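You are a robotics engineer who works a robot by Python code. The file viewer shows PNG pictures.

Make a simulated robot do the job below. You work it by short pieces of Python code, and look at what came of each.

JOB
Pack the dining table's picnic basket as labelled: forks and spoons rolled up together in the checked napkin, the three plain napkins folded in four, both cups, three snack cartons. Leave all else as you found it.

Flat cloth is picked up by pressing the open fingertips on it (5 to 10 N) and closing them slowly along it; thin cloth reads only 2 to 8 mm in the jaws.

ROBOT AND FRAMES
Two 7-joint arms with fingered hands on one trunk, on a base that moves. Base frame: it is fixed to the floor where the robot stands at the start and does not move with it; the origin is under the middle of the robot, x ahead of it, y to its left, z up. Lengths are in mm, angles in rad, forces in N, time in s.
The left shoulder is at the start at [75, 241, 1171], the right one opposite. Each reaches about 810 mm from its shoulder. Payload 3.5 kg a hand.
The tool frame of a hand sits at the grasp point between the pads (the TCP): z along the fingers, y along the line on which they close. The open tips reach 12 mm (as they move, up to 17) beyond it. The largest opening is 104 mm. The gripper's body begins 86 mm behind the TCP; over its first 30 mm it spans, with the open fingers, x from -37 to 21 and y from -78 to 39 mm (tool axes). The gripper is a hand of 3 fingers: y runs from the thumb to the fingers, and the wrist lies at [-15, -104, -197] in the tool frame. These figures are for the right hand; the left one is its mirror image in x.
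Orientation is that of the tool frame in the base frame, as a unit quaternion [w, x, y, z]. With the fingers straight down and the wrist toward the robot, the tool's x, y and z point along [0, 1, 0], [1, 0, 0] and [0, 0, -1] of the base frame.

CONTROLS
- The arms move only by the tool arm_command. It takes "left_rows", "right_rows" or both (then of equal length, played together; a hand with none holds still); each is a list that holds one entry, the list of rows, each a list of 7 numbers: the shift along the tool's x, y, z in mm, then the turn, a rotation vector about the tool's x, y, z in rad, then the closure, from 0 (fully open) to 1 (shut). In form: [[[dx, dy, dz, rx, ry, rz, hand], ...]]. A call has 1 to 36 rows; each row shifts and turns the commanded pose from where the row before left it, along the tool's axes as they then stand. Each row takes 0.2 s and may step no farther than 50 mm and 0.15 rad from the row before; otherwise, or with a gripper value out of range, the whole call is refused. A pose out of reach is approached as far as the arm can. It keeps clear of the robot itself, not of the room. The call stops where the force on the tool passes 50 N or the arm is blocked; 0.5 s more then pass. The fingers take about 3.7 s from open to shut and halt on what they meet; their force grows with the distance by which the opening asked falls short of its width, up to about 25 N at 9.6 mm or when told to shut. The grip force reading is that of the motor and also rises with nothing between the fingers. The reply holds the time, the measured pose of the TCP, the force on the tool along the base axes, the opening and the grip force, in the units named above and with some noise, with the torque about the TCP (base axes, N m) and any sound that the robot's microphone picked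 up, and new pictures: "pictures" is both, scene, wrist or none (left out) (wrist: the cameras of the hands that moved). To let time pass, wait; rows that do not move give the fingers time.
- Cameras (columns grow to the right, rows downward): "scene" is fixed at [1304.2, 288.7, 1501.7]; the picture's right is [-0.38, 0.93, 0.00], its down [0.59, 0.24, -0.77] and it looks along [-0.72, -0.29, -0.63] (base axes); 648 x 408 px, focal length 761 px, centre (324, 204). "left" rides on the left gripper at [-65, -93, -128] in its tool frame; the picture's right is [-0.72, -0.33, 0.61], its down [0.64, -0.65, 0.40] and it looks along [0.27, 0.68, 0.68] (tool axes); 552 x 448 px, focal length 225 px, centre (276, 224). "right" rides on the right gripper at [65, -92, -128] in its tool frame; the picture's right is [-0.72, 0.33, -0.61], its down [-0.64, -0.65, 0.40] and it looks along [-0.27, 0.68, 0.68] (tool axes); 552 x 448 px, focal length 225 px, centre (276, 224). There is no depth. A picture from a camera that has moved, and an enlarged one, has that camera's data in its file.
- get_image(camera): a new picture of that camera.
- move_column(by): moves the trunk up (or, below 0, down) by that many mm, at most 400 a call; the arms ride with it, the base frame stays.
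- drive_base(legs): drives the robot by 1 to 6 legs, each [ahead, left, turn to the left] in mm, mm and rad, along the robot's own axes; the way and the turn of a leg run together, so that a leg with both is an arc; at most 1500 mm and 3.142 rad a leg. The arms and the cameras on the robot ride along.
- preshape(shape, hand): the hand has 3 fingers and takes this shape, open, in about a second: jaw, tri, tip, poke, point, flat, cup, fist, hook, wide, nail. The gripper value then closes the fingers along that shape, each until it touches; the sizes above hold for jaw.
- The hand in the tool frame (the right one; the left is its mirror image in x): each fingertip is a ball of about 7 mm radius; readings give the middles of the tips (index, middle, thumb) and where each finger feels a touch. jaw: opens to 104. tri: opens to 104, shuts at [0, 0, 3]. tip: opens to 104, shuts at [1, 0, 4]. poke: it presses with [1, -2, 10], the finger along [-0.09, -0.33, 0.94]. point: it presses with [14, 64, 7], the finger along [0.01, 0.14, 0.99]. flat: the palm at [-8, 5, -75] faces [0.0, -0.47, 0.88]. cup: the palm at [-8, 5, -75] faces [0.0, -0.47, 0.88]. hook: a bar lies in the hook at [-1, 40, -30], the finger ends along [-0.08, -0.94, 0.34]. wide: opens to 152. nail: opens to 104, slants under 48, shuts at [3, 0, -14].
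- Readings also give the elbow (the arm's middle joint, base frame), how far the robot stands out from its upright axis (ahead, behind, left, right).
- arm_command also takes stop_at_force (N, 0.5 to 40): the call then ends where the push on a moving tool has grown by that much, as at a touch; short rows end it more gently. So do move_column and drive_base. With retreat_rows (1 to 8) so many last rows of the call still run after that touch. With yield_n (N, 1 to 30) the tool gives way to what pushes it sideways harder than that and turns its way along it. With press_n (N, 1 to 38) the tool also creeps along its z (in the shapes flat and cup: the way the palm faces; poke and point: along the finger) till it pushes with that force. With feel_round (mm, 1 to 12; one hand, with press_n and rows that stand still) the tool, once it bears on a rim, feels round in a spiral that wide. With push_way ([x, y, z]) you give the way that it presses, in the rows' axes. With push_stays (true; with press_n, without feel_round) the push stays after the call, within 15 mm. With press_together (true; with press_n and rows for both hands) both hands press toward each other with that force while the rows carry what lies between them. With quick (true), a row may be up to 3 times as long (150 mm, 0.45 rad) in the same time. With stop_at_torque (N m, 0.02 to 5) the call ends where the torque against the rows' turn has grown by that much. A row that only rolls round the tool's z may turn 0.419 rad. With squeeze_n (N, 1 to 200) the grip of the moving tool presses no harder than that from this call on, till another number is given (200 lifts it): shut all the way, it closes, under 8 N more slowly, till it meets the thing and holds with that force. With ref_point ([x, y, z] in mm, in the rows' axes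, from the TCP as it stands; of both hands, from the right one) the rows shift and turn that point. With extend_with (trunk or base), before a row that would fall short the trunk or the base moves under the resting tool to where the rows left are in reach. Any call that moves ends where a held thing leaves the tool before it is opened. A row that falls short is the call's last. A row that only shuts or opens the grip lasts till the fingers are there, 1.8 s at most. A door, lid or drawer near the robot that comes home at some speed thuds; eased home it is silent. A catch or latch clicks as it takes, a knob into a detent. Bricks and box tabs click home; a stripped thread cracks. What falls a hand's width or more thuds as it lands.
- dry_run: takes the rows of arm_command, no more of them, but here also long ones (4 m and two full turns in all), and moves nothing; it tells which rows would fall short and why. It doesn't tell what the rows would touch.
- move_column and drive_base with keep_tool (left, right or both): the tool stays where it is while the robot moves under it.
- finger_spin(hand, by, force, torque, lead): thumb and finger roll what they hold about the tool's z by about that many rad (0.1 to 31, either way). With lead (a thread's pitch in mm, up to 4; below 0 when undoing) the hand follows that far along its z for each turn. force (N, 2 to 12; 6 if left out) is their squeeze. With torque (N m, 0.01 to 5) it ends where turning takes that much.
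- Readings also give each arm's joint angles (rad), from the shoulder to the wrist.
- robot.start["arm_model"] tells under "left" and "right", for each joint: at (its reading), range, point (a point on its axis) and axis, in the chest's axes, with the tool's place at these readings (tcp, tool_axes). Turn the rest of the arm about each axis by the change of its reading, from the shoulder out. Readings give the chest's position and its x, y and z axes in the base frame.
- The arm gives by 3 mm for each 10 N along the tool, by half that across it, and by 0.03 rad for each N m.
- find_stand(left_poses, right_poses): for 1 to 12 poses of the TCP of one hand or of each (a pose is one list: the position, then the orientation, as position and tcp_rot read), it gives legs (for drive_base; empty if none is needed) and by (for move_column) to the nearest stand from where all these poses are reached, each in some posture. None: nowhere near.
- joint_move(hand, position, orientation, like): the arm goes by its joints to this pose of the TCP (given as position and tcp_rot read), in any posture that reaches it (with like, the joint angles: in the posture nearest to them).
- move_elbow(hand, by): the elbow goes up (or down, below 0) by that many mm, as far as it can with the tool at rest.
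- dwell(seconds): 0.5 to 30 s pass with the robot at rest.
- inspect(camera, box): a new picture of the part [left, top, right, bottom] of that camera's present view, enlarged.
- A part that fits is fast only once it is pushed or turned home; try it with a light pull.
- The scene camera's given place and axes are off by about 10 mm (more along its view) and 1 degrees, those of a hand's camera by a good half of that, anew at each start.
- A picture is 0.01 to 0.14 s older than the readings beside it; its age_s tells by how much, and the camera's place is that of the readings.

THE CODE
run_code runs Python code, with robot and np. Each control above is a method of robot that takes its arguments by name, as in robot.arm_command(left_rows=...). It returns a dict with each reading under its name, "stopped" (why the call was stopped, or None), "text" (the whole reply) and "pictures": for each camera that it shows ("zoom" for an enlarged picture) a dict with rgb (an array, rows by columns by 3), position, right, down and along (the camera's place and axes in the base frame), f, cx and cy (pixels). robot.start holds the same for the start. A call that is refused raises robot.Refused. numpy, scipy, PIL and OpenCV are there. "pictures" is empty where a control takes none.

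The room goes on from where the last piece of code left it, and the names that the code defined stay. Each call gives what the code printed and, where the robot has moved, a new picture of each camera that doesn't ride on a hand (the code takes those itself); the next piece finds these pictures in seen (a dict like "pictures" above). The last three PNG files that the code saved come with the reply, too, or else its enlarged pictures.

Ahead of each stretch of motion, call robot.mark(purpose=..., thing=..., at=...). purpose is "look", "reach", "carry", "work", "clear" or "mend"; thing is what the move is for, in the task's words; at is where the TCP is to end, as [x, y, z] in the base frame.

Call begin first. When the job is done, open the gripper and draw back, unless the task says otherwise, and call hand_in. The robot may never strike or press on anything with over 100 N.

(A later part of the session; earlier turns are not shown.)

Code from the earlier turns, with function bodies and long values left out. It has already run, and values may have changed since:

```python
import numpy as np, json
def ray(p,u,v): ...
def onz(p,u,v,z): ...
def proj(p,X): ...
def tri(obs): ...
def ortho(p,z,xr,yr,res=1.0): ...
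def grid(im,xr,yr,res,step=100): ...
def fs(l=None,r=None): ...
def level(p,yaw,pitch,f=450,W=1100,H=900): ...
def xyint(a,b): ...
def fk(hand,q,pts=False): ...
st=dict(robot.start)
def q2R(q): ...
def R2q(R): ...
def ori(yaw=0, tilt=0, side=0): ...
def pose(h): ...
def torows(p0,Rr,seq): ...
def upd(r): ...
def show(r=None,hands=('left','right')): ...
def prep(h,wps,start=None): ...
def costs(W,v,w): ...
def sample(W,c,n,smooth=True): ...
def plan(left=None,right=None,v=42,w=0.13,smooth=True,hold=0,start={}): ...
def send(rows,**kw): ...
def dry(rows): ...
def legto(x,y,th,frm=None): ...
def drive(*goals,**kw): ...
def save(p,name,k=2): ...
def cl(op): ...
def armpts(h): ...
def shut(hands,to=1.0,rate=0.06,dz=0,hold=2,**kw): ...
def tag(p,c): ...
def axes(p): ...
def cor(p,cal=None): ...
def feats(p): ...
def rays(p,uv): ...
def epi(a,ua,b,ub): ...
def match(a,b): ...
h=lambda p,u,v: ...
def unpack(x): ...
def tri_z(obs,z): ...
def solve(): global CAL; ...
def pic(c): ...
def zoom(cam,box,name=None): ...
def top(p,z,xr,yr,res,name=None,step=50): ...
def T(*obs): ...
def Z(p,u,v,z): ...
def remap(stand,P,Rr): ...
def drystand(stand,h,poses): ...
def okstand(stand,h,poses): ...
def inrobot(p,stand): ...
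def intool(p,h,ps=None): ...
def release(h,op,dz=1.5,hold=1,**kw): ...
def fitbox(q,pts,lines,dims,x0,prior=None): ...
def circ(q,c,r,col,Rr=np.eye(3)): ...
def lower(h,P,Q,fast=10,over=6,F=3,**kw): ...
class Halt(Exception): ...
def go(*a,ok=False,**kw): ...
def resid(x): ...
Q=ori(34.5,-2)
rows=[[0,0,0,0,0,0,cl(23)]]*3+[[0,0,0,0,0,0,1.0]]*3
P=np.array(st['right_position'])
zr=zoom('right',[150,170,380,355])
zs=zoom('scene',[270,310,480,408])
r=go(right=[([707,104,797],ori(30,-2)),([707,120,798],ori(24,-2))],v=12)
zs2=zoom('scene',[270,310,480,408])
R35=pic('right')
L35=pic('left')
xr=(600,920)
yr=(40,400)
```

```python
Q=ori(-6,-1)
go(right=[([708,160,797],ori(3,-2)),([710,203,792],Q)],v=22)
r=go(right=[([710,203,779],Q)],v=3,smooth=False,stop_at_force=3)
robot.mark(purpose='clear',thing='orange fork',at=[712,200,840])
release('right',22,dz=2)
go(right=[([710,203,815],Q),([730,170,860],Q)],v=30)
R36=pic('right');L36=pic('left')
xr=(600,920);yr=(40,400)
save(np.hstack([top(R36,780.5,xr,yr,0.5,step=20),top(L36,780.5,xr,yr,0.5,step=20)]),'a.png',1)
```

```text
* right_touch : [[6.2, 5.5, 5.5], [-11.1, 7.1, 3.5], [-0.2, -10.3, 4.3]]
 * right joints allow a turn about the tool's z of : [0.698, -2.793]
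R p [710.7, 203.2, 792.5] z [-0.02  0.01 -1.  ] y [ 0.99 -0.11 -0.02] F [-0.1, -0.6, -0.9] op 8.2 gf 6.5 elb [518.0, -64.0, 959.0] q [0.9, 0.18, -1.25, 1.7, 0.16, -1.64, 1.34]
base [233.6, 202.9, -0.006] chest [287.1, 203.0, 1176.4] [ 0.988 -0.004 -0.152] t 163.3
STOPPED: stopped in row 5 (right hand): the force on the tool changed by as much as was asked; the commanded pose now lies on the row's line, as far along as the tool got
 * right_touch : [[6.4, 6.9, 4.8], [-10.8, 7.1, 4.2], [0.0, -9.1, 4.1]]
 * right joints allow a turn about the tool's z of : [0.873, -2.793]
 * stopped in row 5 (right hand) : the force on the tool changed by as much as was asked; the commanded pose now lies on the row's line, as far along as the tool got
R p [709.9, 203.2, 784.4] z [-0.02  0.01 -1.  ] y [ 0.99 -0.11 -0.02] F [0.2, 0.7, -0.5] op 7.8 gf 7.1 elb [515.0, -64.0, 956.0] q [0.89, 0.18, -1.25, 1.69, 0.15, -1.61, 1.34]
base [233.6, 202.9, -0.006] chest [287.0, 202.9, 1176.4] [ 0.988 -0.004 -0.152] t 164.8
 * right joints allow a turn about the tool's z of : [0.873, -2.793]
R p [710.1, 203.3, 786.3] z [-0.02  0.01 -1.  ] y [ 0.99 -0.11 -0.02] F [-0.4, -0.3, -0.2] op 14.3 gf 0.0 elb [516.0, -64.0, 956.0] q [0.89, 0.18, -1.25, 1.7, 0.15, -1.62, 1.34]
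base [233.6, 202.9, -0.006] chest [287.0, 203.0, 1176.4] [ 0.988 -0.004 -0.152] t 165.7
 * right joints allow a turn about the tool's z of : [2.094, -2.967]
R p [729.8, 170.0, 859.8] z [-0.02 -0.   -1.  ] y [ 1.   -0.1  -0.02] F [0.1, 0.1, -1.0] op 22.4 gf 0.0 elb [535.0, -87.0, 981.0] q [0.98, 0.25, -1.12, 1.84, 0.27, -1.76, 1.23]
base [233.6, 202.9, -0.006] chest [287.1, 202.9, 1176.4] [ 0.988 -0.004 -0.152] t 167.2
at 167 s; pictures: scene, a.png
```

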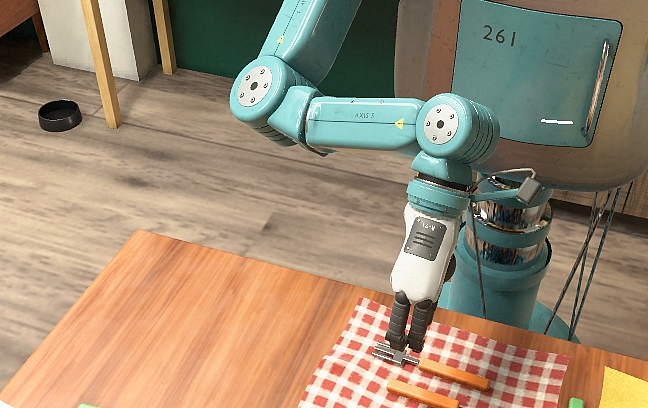

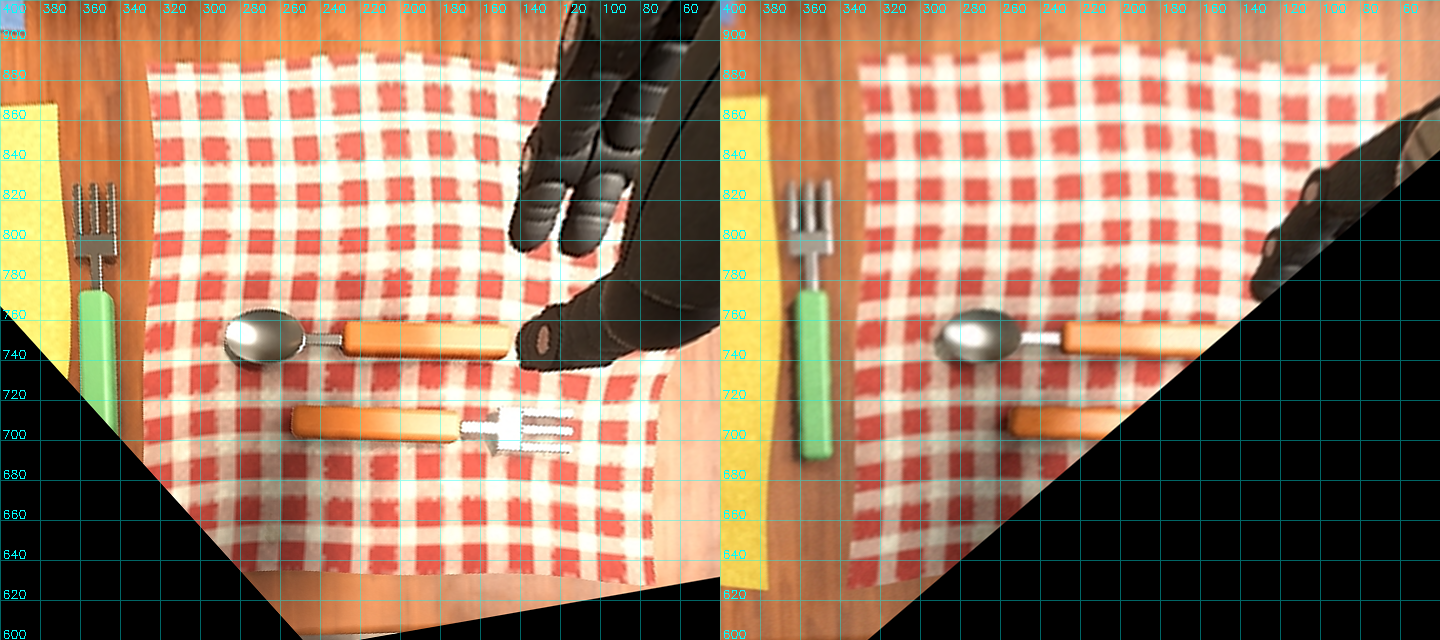

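```python
robot.mark(purpose='reach',thing='green spoon',at=[907,-119,781])
def toolview(p,h,z,name,xr=(-80,80),yr=(-50,50),res=0.2):
    q=intool(p,h);im=grid(ortho(q,st[h+'_position'][2]-z,xr,yr,res),xr,yr,res,10)
    if name: save(im,name,1)
    return im
Q=ori(8,-1);P=np.array([907,-119,781.])
go(right=[([870,-80,860],Q,cl(26)),(P+[0,0,30],Q,cl(26))])
R37=pic('right')
top(R37,779.5,(860,960),(-190,-10),0.18,'a.png',10);
```

```text
* right joints allow a turn about the tool's z of : [1.396, -0.524]
R p [906.1, -119.9, 811.6] z [-0.02  0.   -1.  ] y [ 0.99  0.13 -0.02] F [-0.6, 0.0, -0.4] op 24.8 gf 0.1 elb [532.0, -188.0, 1038.0] q [1.12, 0.59, -0.9, 0.98, 0.93, -0.9, 0.12]
base [233.6, 202.9, -0.006] chest [287.3, 203.0, 1175.7] [ 0.988 -0.004 -0.153] t 169.7
at 170 s; pictures: scene, a.png
```

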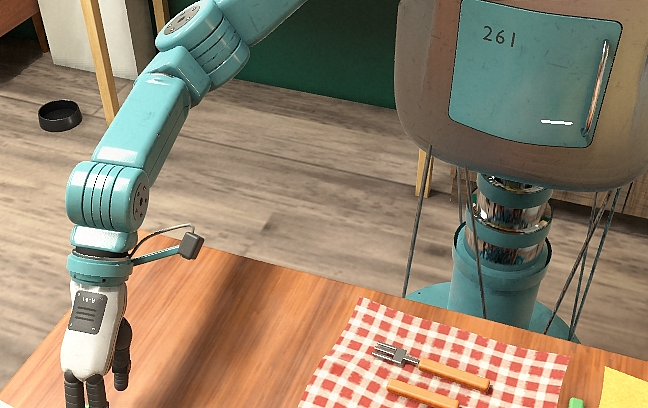

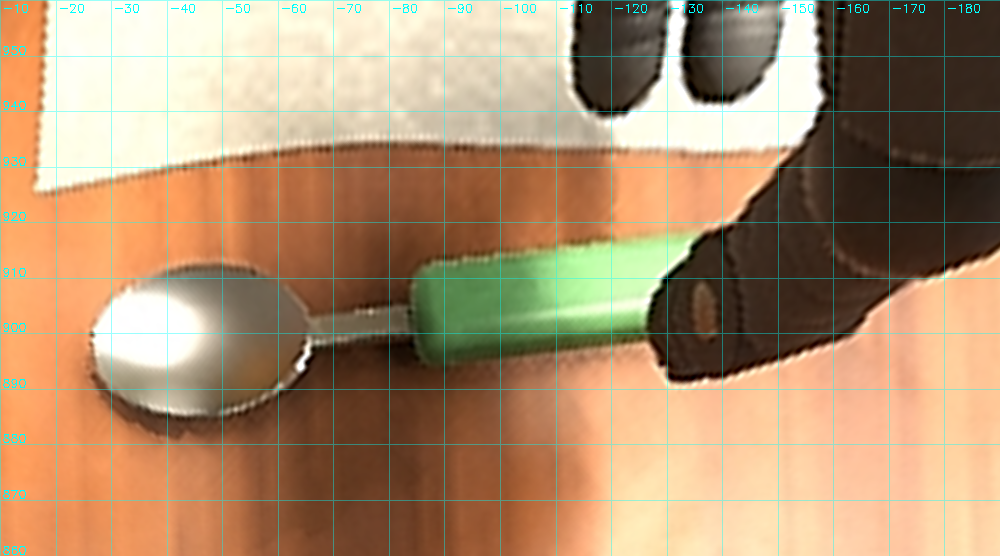

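```python
def lowgrip(h,P,Q,op,press=5,sq=7):
    P=np.array(P,float)
    go(**{h:[(P+[0,0,5],Q,cl(op))]},v=12)
    rows=[[0,0,0,0,0,0,cl(op)]]*4+[[0,0,0,0,0,0,1.0]]*2
    r=send({h:rows},press_n=press,squeeze_n=sq);show(r,[h]);print(st[h+'_fingertips'])
    return r
Q=ori(6.5,-1)
r=lowgrip('right',[908,-115,781],Q,26)
P=np.array(st['right_position'])
robot.mark(purpose='carry',thing='green spoon',at=[751,198,793])
r=go(right=[(P+[0,0,22],Q)],v=8);print(st['right_fingertips'])
zr=zoom('right',[150,170,380,355]);save(zr,'a.png')
```

```text
* right joints allow a turn about the tool's z of : [1.222, -0.349]
R p [908.3, -115.0, 785.6] z [-0.02  0.   -1.  ] y [ 0.99  0.12 -0.02] F [-0.3, -0.7, -0.1] op 24.8 gf 0.1 elb [535.0, -175.0, 1029.0] q [1.1, 0.54, -0.9, 0.9, 0.91, -0.84, 0.12]
base [233.6, 202.9, -0.006] chest [287.3, 203.0, 1175.7] [ 0.988 -0.004 -0.153] t 171.0
 * left_mean force : [0.68, -0.75, -0.31]
 * right_mean force : [0.64, 0.18, 3.57]
 * right_touch : [[7.9, 10.6, 7.6], [-11.7, 6.3, 4.4], [0.1, -10.3, 2.9]]
 * right joints allow a turn about the tool's z of : [1.222, -0.349]
R p [908.8, -114.1, 782.3] z [-0.01  0.   -1.  ] y [ 0.99  0.12 -0.01] F [0.9, 0.6, 4.2] op 9.9 gf 6.3 elb [535.0, -173.0, 1028.0] q [1.09, 0.54, -0.9, 0.89, 0.91, -0.83, 0.11]
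base [233.6, 202.9, -0.006] chest [286.9, 203.2, 1175.7] [ 0.988 -0.004 -0.153] t 173.3
[[5.1, 12.3, 4.6], [-11.0, 10.4, 4.5], [-0.2, -15.2, 2.8]]
 * right_touch : [[6.1, 6.4, 4.1], [-10.7, 5.9, 4.1], [-0.9, -8.5, 3.2]]
 * right joints allow a turn about the tool's z of : [1.222, -0.524]
R p [908.1, -114.6, 801.2] z [-0.02 -0.01 -1.  ] y [ 0.99  0.12 -0.02] F [-0.4, 0.3, -1.0] op 10.5 gf 7.3 elb [535.0, -179.0, 1034.0] q [1.11, 0.56, -0.9, 0.95, 0.89, -0.89, 0.15]
base [233.6, 202.9, -0.006] chest [287.3, 203.0, 1175.7] [ 0.988 -0.004 -0.153] t 174.7
[[5.1, 12.3, 4.6], [-11.0, 10.4, 4.5], [-0.2, -15.2, 2.8]]
at 175 s; pictures: scene, a.png
```

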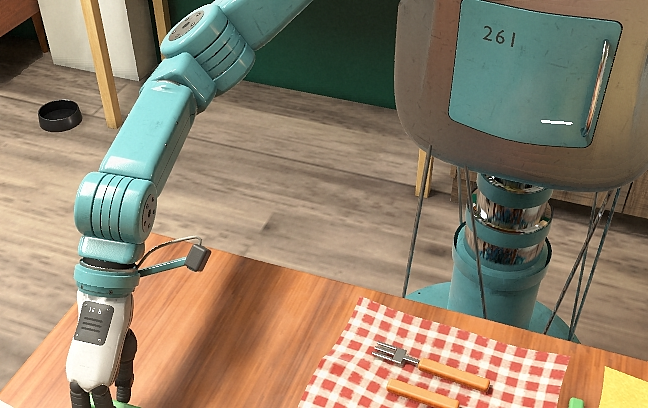

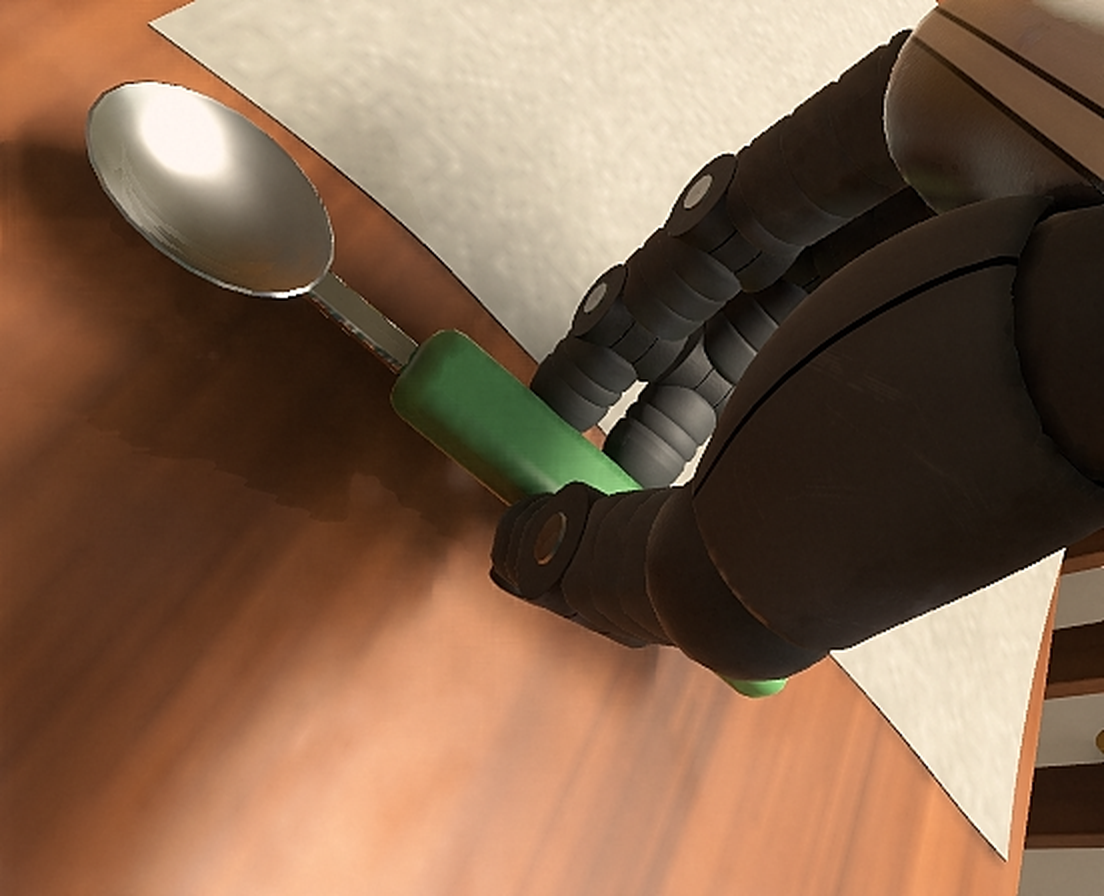

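```python
Q=ori(-0.5,-1)
go(right=[([800,20,808],ori(2,-1)),([752,150,806],Q),([752,198,803],Q)],v=30)
zr=zoom('right',[150,170,380,355]);save(zr,'b.png')
xr=(700,790);yr=(150,310)
save(np.vstack([top(zr,780.5,xr,yr,0.18,step=10),top(zr,801,xr,yr,0.18,step=10)]),'a.png',1)
```

```text
* right_touch : [[6.7, 7.5, 4.0], [-11.8, 6.6, 4.0], [-0.2, -9.1, 2.2]]
 * right joints allow a turn about the tool's z of : [1.396, -2.269]
R p [751.8, 197.8, 805.0] z [-0.02  0.   -1.  ] y [ 1.   -0.01 -0.02] F [0.0, -0.5, -0.7] op 10.5 gf 7.0 elb [523.0, -62.0, 962.0] q [0.91, 0.16, -1.12, 1.61, 0.19, -1.53, 1.12]
base [233.6, 202.9, -0.006] chest [287.3, 203.0, 1175.6] [ 0.988 -0.004 -0.153] t 177.9
at 178 s; pictures: scene, b.png, a.png
```

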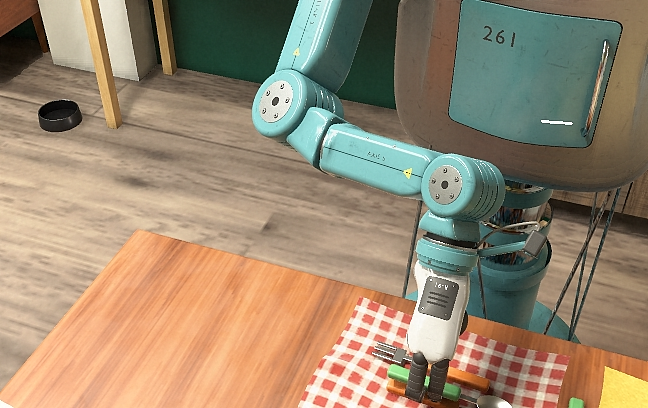

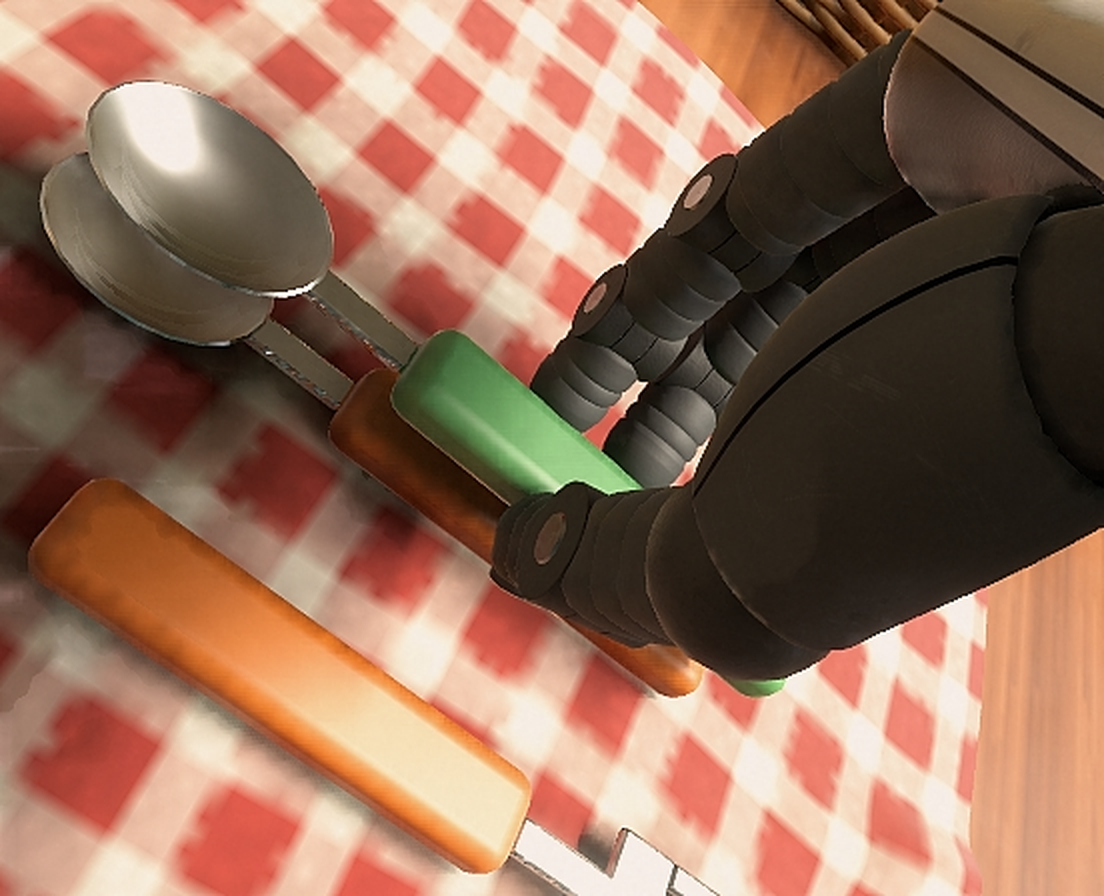

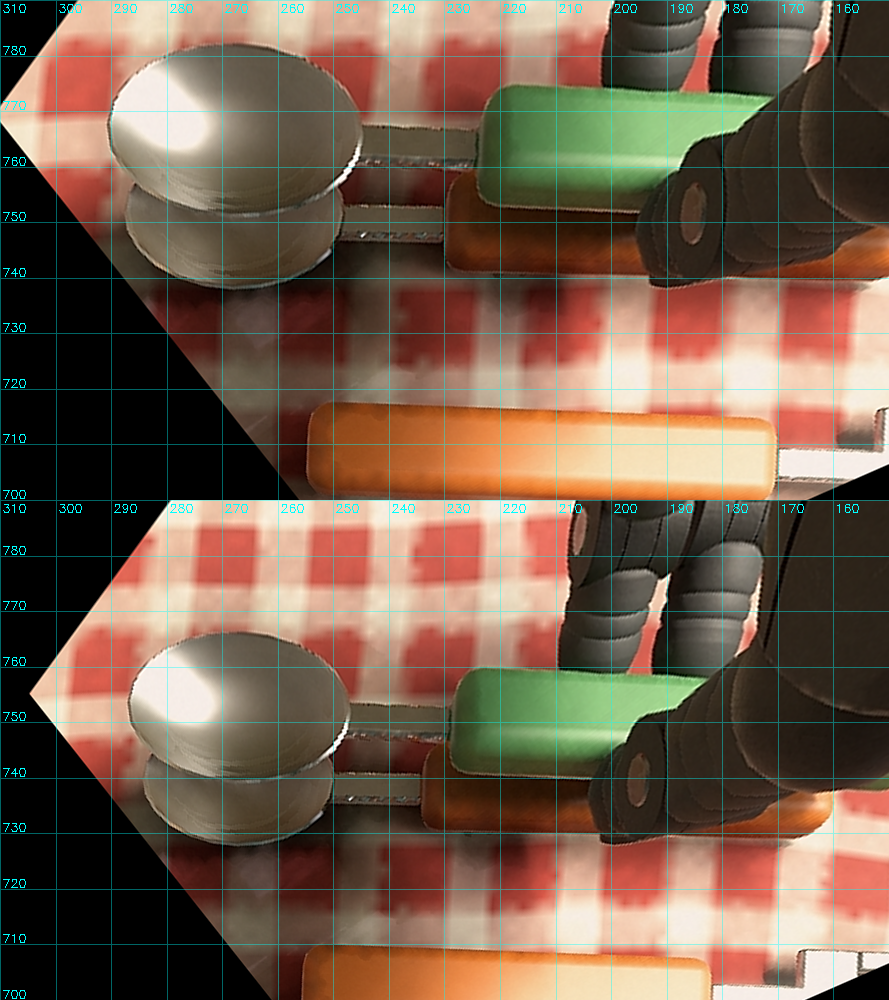

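```python
r=go(right=[([751.5,198,789],Q)],v=2.5,smooth=False,stop_at_force=3)
robot.mark(purpose='clear',thing='green spoon',at=[751,200,830])
release('right',26,dz=0,hold=2)
go(right=[([751.5,198,830],Q)],v=20)
zr=zoom('right',[150,190,380,375]);save(zr,'b.png')
```

```text
STOPPED: stopped in row 7 (right hand): the force on the tool changed by as much as was asked; the commanded pose now lies on the row's line, as far along as the tool got
 * right_touch : [[5.8, 7.6, 4.4], [-11.0, 5.4, 4.7], [0.4, -10.3, 2.9]]
 * right joints allow a turn about the tool's z of : [1.396, -2.269]
 * stopped in row 7 (right hand) : the force on the tool changed by as much as was asked; the commanded pose now lies on the row's line, as far along as the tool got
R p [751.9, 198.3, 793.0] z [-0.02  0.   -1.  ] y [ 1.   -0.   -0.02] F [0.3, -0.5, 0.6] op 10.5 gf 7.0 elb [519.0, -62.0, 959.0] q [0.9, 0.16, -1.13, 1.59, 0.18, -1.49, 1.12]
base [233.6, 202.9, -0.006] chest [287.2, 203.0, 1175.6] [ 0.988 -0.004 -0.153] t 179.9
 * left_mean force : [0.77, -1.14, -0.38]
 * right_mean force : [0.19, -0.31, 0.22]
 * right joints allow a turn about the tool's z of : [1.396, -2.269]
R p [751.9, 198.3, 792.8] z [-0.02  0.   -1.  ] y [ 1.   -0.   -0.02] F [0.1, -0.3, 0.0] op 25.2 gf 0.1 elb [519.0, -62.0, 959.0] q [0.9, 0.16, -1.13, 1.59, 0.18, -1.49, 1.12]
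base [233.6, 202.9, -0.006] chest [287.3, 203.0, 1175.6] [ 0.988 -0.004 -0.153] t 181.4
 * right joints allow a turn about the tool's z of : [0.873, -2.269]
R p [751.0, 197.5, 830.2] z [-0.02  0.   -1.  ] y [ 1.   -0.01 -0.02] F [0.0, -0.1, -0.9] op 25.2 gf 0.1 elb [528.0, -61.0, 968.0] q [0.94, 0.16, -1.09, 1.67, 0.21, -1.6, 1.1]
base [233.6, 202.9, -0.006] chest [287.3, 203.0, 1175.6] [ 0.988 -0.004 -0.153] t 182.2
at 182 s; pictures: scene, b.png
```

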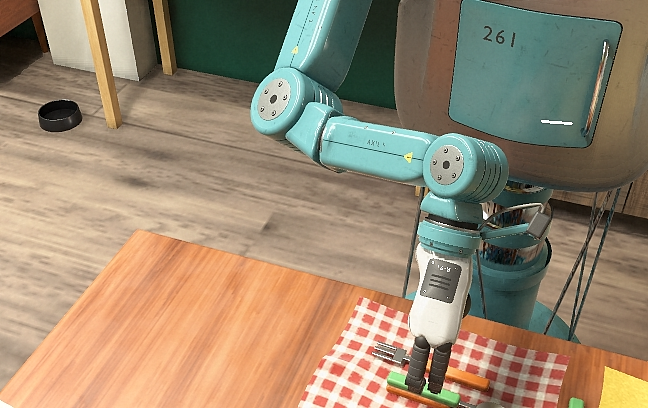

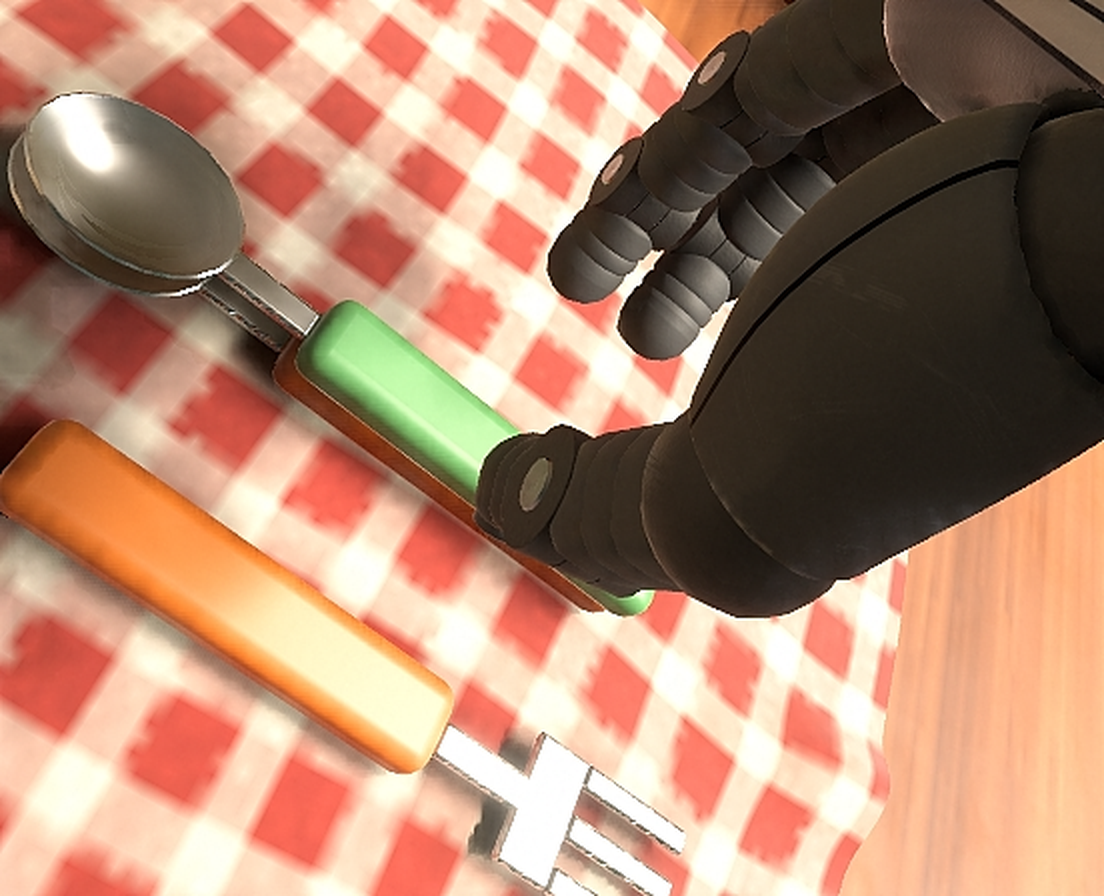

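```python
robot.mark(purpose='reach',thing='green fork',at=[741,353,782])
Q=ori(90.5,-1);P=np.array([741,353,782.])
wp=[([745,290,835],ori(60,-1),cl(21)),(P+[0,0,24],Q,cl(21))]
print(dry(plan(right=wp+[(P,Q)])))
go(right=wp)
R38=pic('right');zr=zoom('right',[150,190,380,375])
top(zr,779.5,(670,800),(310,400),0.15,'a.png',10);print(st['right_fingertips'])
```

```text
every row is in reach
 * right joints allow a turn about the tool's z of : [1.745, -0.175]
R p [741.3, 352.9, 805.0] z [ 0.01 -0.02 -1.  ] y [-0.01  1.   -0.02] F [0.3, -0.6, -0.1] op 21.1 gf 0.1 elb [569.0, 50.0, 1050.0] q [1.26, -0.2, -1.31, 0.74, 1.46, -0.99, -0.83]
base [233.6, 202.9, -0.006] chest [287.2, 202.8, 1176.1] [ 0.988 -0.004 -0.153] t 185.8
[[6.2, 16.1, 4.1], [-11.5, 18.5, 4.2], [1.1, -18.8, 2.4]]
at 186 s; pictures: scene, a.png
```

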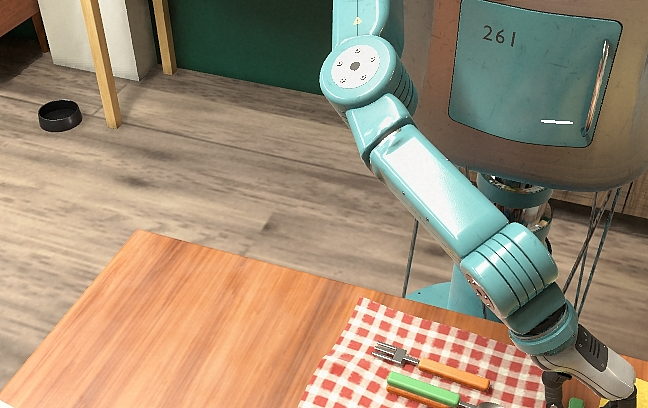

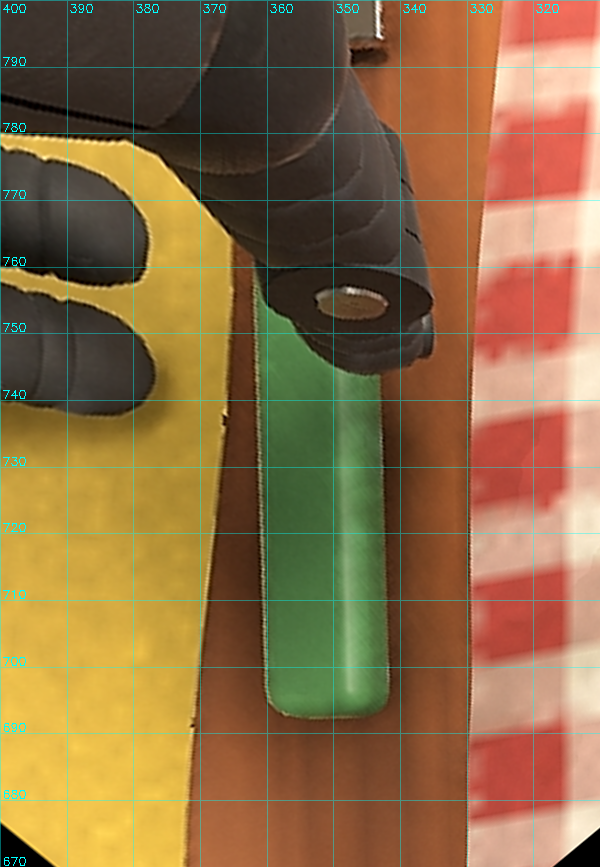

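```python
Q=ori(91.2,-1)
r=lowgrip('right',[742,354,781],Q,21,press=4.5)
P=np.array(st['right_position'])
robot.mark(purpose='carry',thing='green fork',at=[710,203,793])
r=go(right=[(P+[0,0,16],Q)],v=7);print(st['right_fingertips'])
zr=zoom('right',[150,170,380,355]);save(zr,'a.png')
```

```text
* right joints allow a turn about the tool's z of : [1.745, 0.0]
R p [741.9, 354.5, 785.6] z [-0.   -0.02 -1.  ] y [-0.02  1.   -0.02] F [-0.1, -0.4, -0.3] op 21.1 gf 0.1 elb [564.0, 64.0, 1051.0] q [1.26, -0.25, -1.37, 0.61, 1.56, -0.95, -0.93]
base [233.6, 202.9, -0.006] chest [287.4, 203.0, 1175.4] [ 0.988 -0.004 -0.153] t 186.7
 * left_mean force : [0.9, -1.14, -0.25]
 * right_mean force : [-0.35, -0.1, 3.32]
 * right_touch : [[6.6, 8.0, 6.1], [-10.9, 6.2, 3.7], [0.1, -9.4, 4.3]]
 * right joints allow a turn about the tool's z of : [1.745, 0.0]
R p [741.7, 355.3, 782.4] z [ 0.   -0.02 -1.  ] y [-0.02  1.   -0.02] F [-1.3, -0.4, 4.6] op 8.5 gf 6.4 elb [562.0, 68.0, 1050.0] q [1.26, -0.26, -1.36, 0.58, 1.56, -0.95, -0.95]
base [233.6, 202.9, -0.006] chest [286.8, 202.8, 1175.6] [ 0.988 -0.004 -0.153] t 188.8
[[6.0, 11.6, 4.4], [-10.3, 10.9, 3.7], [-0.6, -14.3, 4.6]]
 * right_touch : [[6.1, 6.1, 3.9], [-10.9, 5.0, 4.3], [-1.5, -10.6, 2.9]]
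 * right joints allow a turn about the tool's z of : [1.745, 0.0]
R p [742.3, 354.0, 795.7] z [ 0.   -0.02 -1.  ] y [-0.02  1.   -0.02] F [0.6, 0.0, -0.8] op 8.5 gf 7.3 elb [570.0, 58.0, 1057.0] q [1.3, -0.23, -1.42, 0.66, 1.6, -0.94, -0.89]
base [233.6, 202.9, -0.006] chest [287.3, 202.9, 1175.6] [ 0.988 -0.004 -0.153] t 190.2
[[6.0, 11.6, 4.4], [-10.3, 10.9, 3.7], [0.1, -15.2, 2.8]]
at 190 s; pictures: scene, a.png
```

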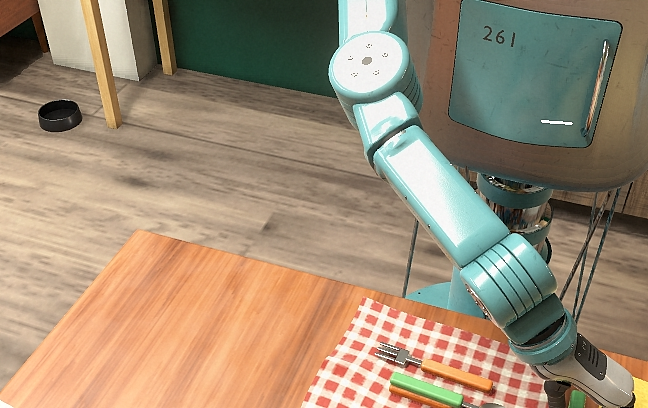

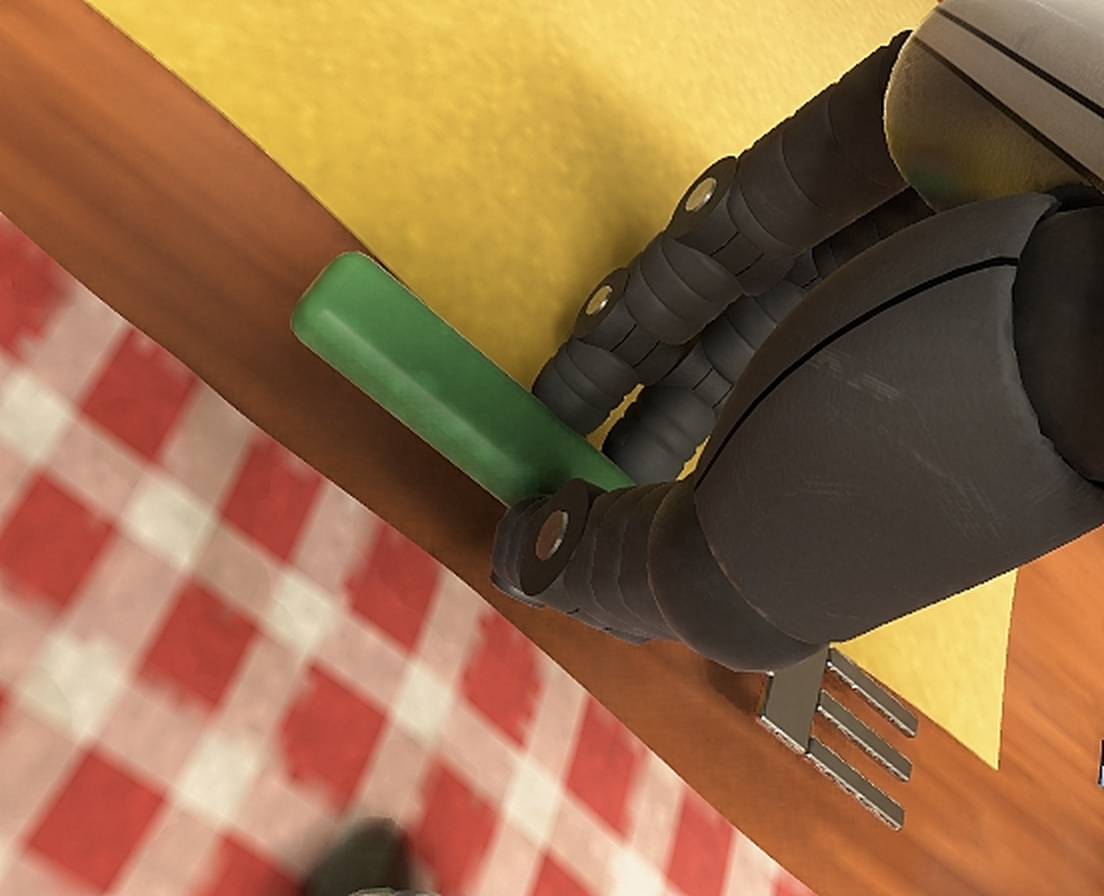

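```python
Q=ori(-2,-1)
go(right=[([735,335,818],ori(80,-1)),([712,215,816],ori(3,-1)),([711,208,806],Q)],v=30,w=0.11)
zr=zoom('right',[150,170,380,355]);save(zr,'b.png')
xr=(680,770);yr=(110,280)
save(np.vstack([top(zr,780.5,xr,yr,0.18,step=10),top(zr,st['right_position'][2]-3,xr,yr,0.18,step=10)]),'a.png',1)
```

```text
* right_touch : [[6.3, 7.8, 3.7], [-10.6, 5.4, 3.9], [0.5, -9.8, 3.5]]
 * right joints allow a turn about the tool's z of : [1.745, -2.793]
R p [711.4, 207.9, 806.7] z [-0.02  0.   -1.  ] y [ 1.   -0.03 -0.02] F [0.5, 0.4, -0.6] op 8.5 gf 7.3 elb [562.9, -80.0, 1018.0] q [1.18, 0.23, -1.52, 1.74, 0.41, -1.55, 1.53]
base [233.6, 202.9, -0.006] chest [287.3, 203.0, 1175.5] [ 0.988 -0.004 -0.153] t 194.1
at 194 s; pictures: scene, b.png, a.png
```

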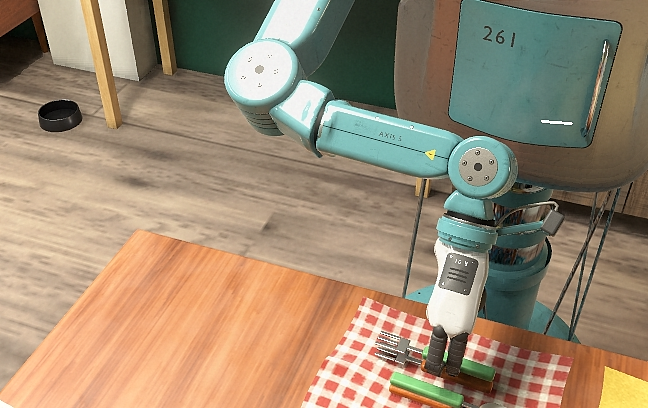

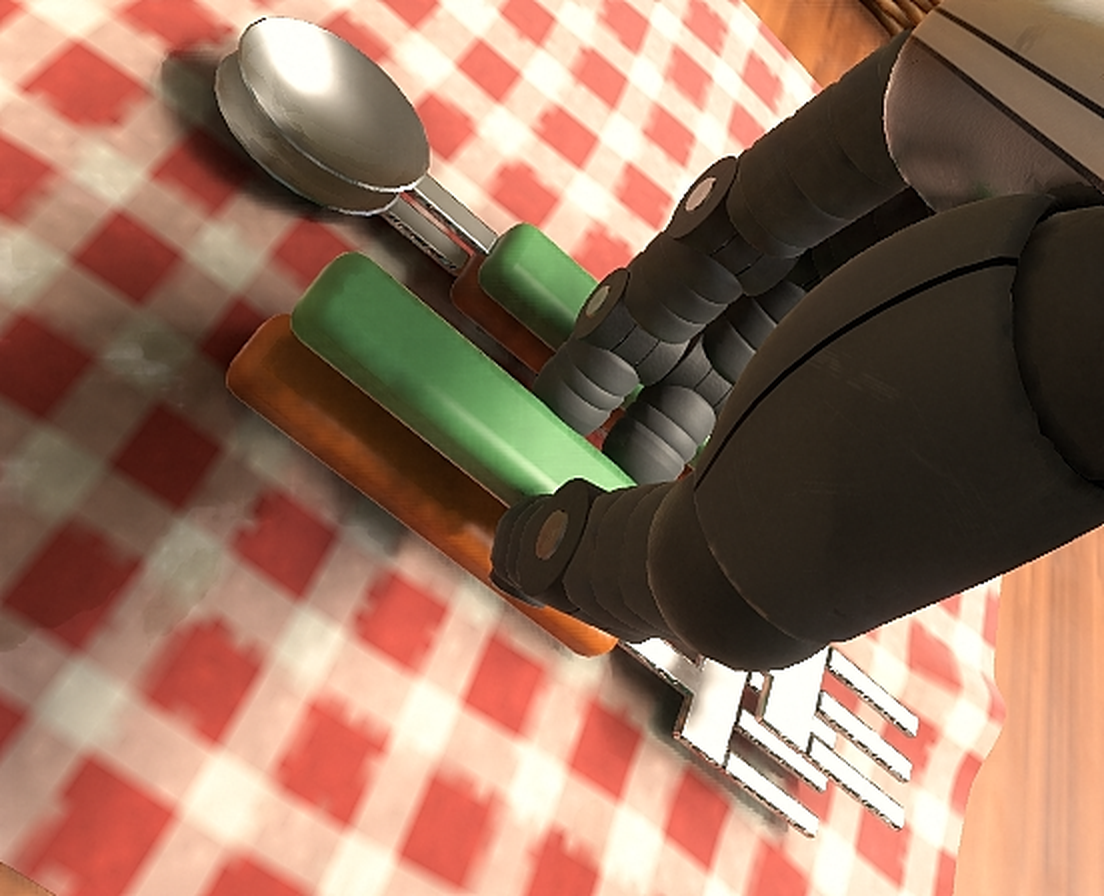

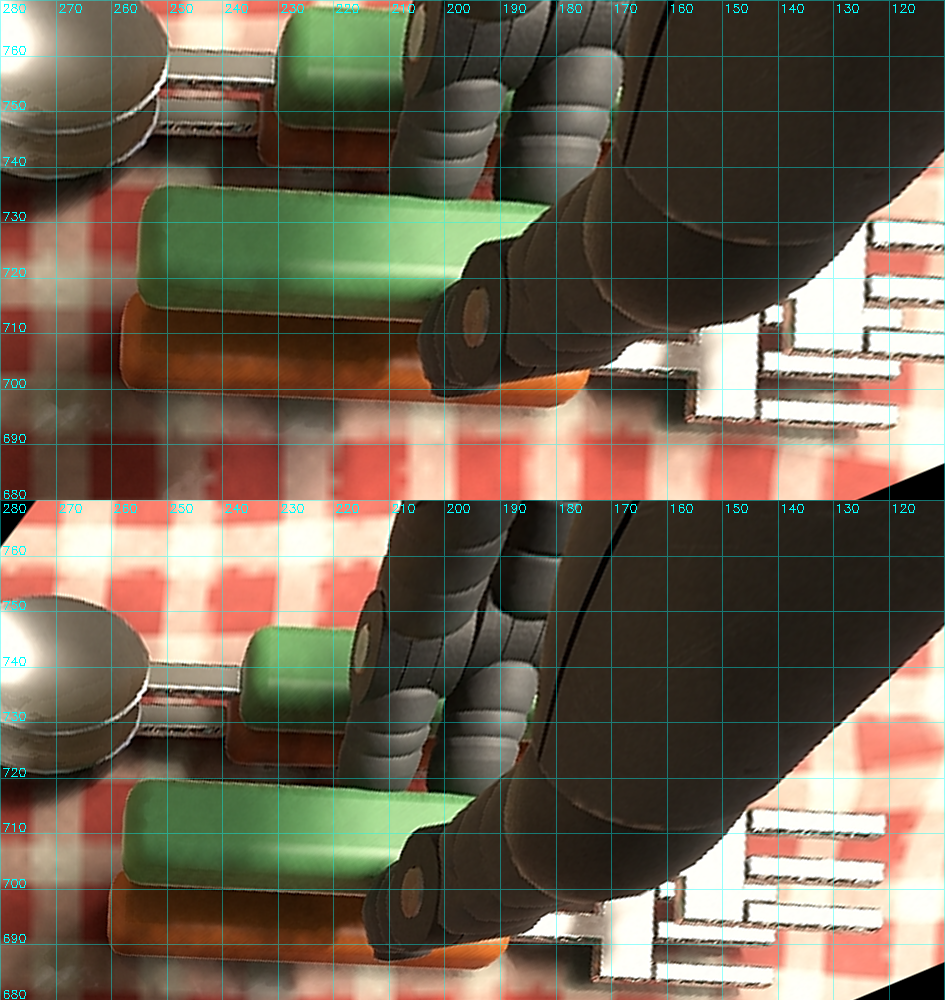

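```python
r=go(right=[([709,208,800],Q),([708.5,208,789],Q)],v=2.5,smooth=False,stop_at_force=3)
robot.mark(purpose='clear',thing='green fork',at=[712,205,825])
release('right',23,dz=0,hold=2)
go(right=[([707.5,208,822],Q)],v=16)
zr=zoom('right',[150,190,380,375]);save(zr,'b.png')
zs=zoom('scene',[330,310,520,408]);save(zs,'a.png')
```

```text
STOPPED: stopped in row 8 (right hand): the force on the tool changed by as much as was asked; the commanded pose now lies on the row's line, as far along as the tool got
 * right_touch : [[6.1, 7.2, 4.2], [-11.2, 5.6, 4.2], [-1.8, -9.5, 3.5]]
 * right joints allow a turn about the tool's z of : [1.745, -2.793]
 * stopped in row 8 (right hand) : the force on the tool changed by as much as was asked; the commanded pose now lies on the row's line, as far along as the tool got
R p [708.3, 208.0, 793.2] z [-0.02  0.   -1.  ] y [ 1.   -0.03 -0.02] F [0.3, 0.6, 0.8] op 8.5 gf 7.0 elb [559.0, -79.0, 1011.0] q [1.15, 0.23, -1.54, 1.72, 0.38, -1.53, 1.53]
base [233.6, 202.9, -0.006] chest [287.2, 203.0, 1175.5] [ 0.988 -0.004 -0.153] t 196.3
 * left_mean force : [0.92, -1.04, -0.19]
 * right_mean force : [0.01, 0.54, 0.13]
 * right joints allow a turn about the tool's z of : [1.745, -2.793]
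R p [708.3, 207.9, 792.9] z [-0.02  0.   -1.  ] y [ 1.   -0.03 -0.02] F [0.2, 0.4, -0.1] op 19.7 gf 0.0 elb [559.0, -79.0, 1011.0] q [1.15, 0.23, -1.54, 1.72, 0.38, -1.53, 1.53]
base [233.6, 202.9, -0.006] chest [287.3, 203.0, 1175.5] [ 0.988 -0.004 -0.153] t 197.8
 * right joints allow a turn about the tool's z of : [1.92, -2.793]
R p [707.2, 207.3, 822.2] z [-0.02  0.   -1.  ] y [ 1.   -0.04 -0.02] F [0.5, -0.2, -1.0] op 19.7 gf 0.0 elb [565.0, -81.0, 1020.0] q [1.18, 0.23, -1.49, 1.78, 0.42, -1.6, 1.52]
base [233.6, 202.9, -0.006] chest [287.3, 203.0, 1175.5] [ 0.988 -0.004 -0.153] t 198.6
at 199 s; pictures: scene, b.png, a.png
```

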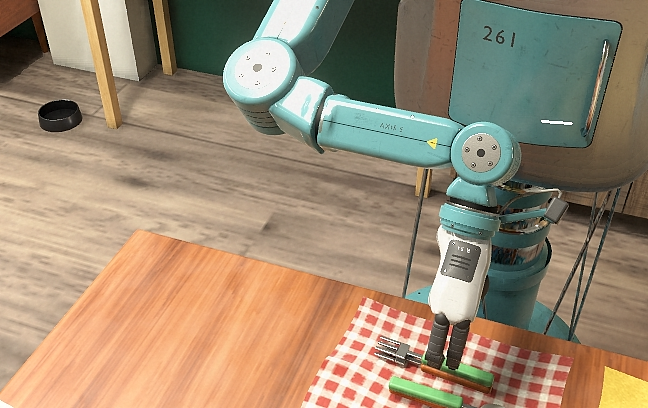

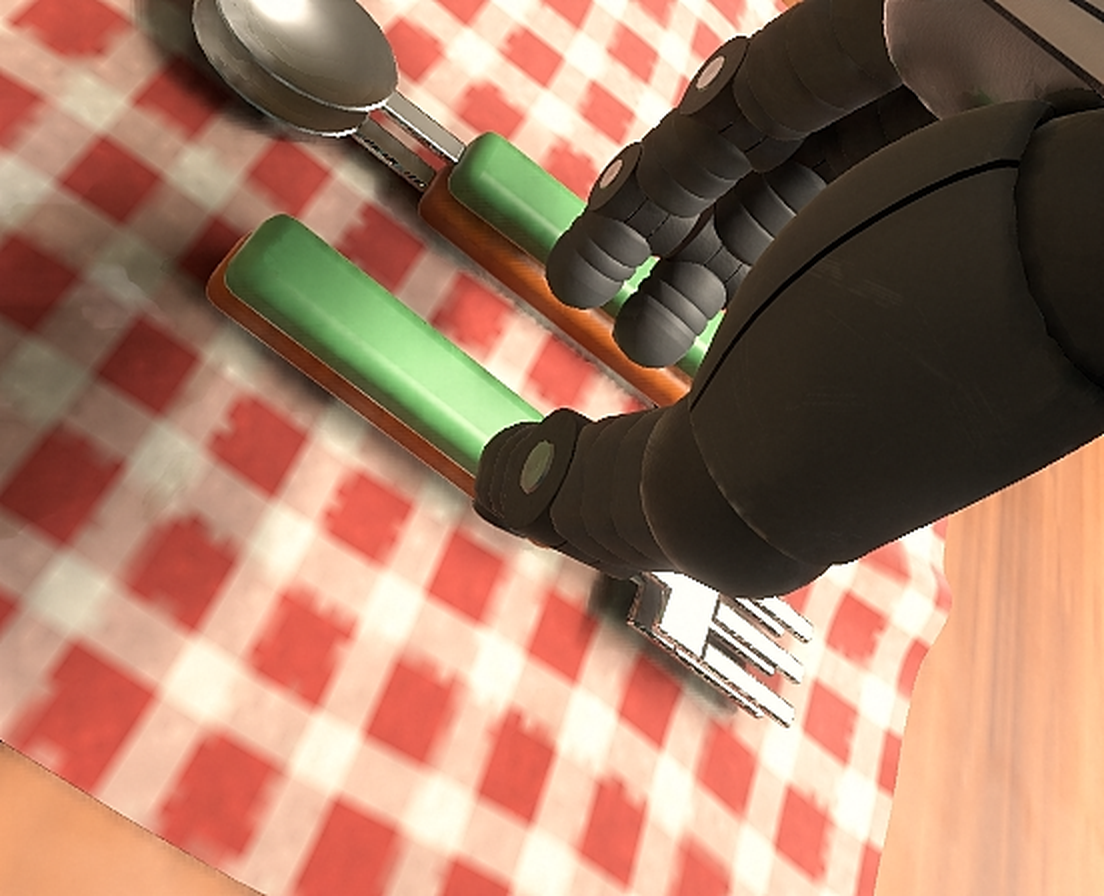

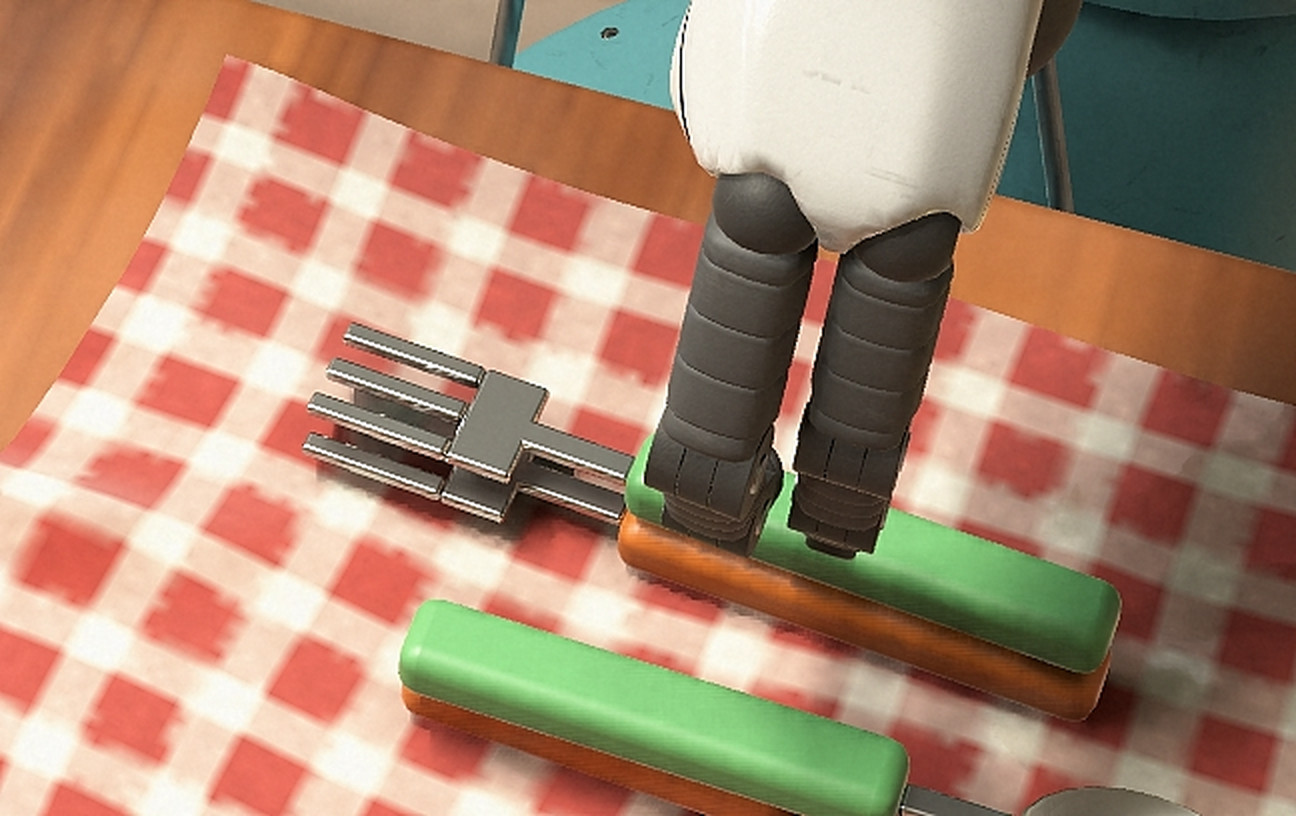

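```python
robot.mark(purpose='work',thing='forks and spoons',at=[731,206,785.5])
Q=ori(-1,-1)
go(right=[([722,207,815],Q,cl(60)),([731,206,805],Q,cl(74)),([731,206,785.5],Q,cl(74))],v=20,hold=1)
zs0=zoom('scene',[290,280,600,408])
r=shut(['right'],cl(48),rate=0.035,hold=1,squeeze_n=3)
zs1=zoom('scene',[290,280,600,408])
save(np.vstack([zs0['rgb'],zs1['rgb']]),'a.png',1.6)
zr=zoom('right',[150,170,380,355]);save(zr,'b.png')
```

```text
* right joints allow a turn about the tool's z of : [1.571, -2.269]
R p [731.1, 205.9, 785.3] z [-0.02 -0.   -1.  ] y [ 1.   -0.02 -0.02] F [-0.1, 0.4, -0.6] op 74.5 gf 0.1 elb [561.0, -76.0, 1014.0] q [1.16, 0.22, -1.53, 1.63, 0.4, -1.45, 1.49]
base [233.6, 202.9, -0.006] chest [287.4, 203.0, 1175.5] [ 0.988 -0.004 -0.153] t 201.3
 * left_mean force : [0.91, -1.06, -0.21]
 * right_mean force : [-0.28, 0.72, -0.48]
 * right joints allow a turn about the tool's z of : [1.571, -2.269]
R p [730.9, 205.8, 785.6] z [-0.02 -0.   -1.  ] y [ 1.   -0.02 -0.02] F [-0.1, 0.6, -0.6] op 47.9 gf 0.0 elb [561.0, -77.0, 1014.0] q [1.16, 0.22, -1.53, 1.63, 0.4, -1.45, 1.48]
base [233.6, 202.9, -0.006] chest [287.3, 203.0, 1175.5] [ 0.988 -0.004 -0.153] t 204.9
right tips [[6.6, 32.0, 3.6], [-11.2, 31.5, 3.9], [-0.2, -32.0, 2.9]]
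at 205 s; pictures: scene, a.png, b.png
```

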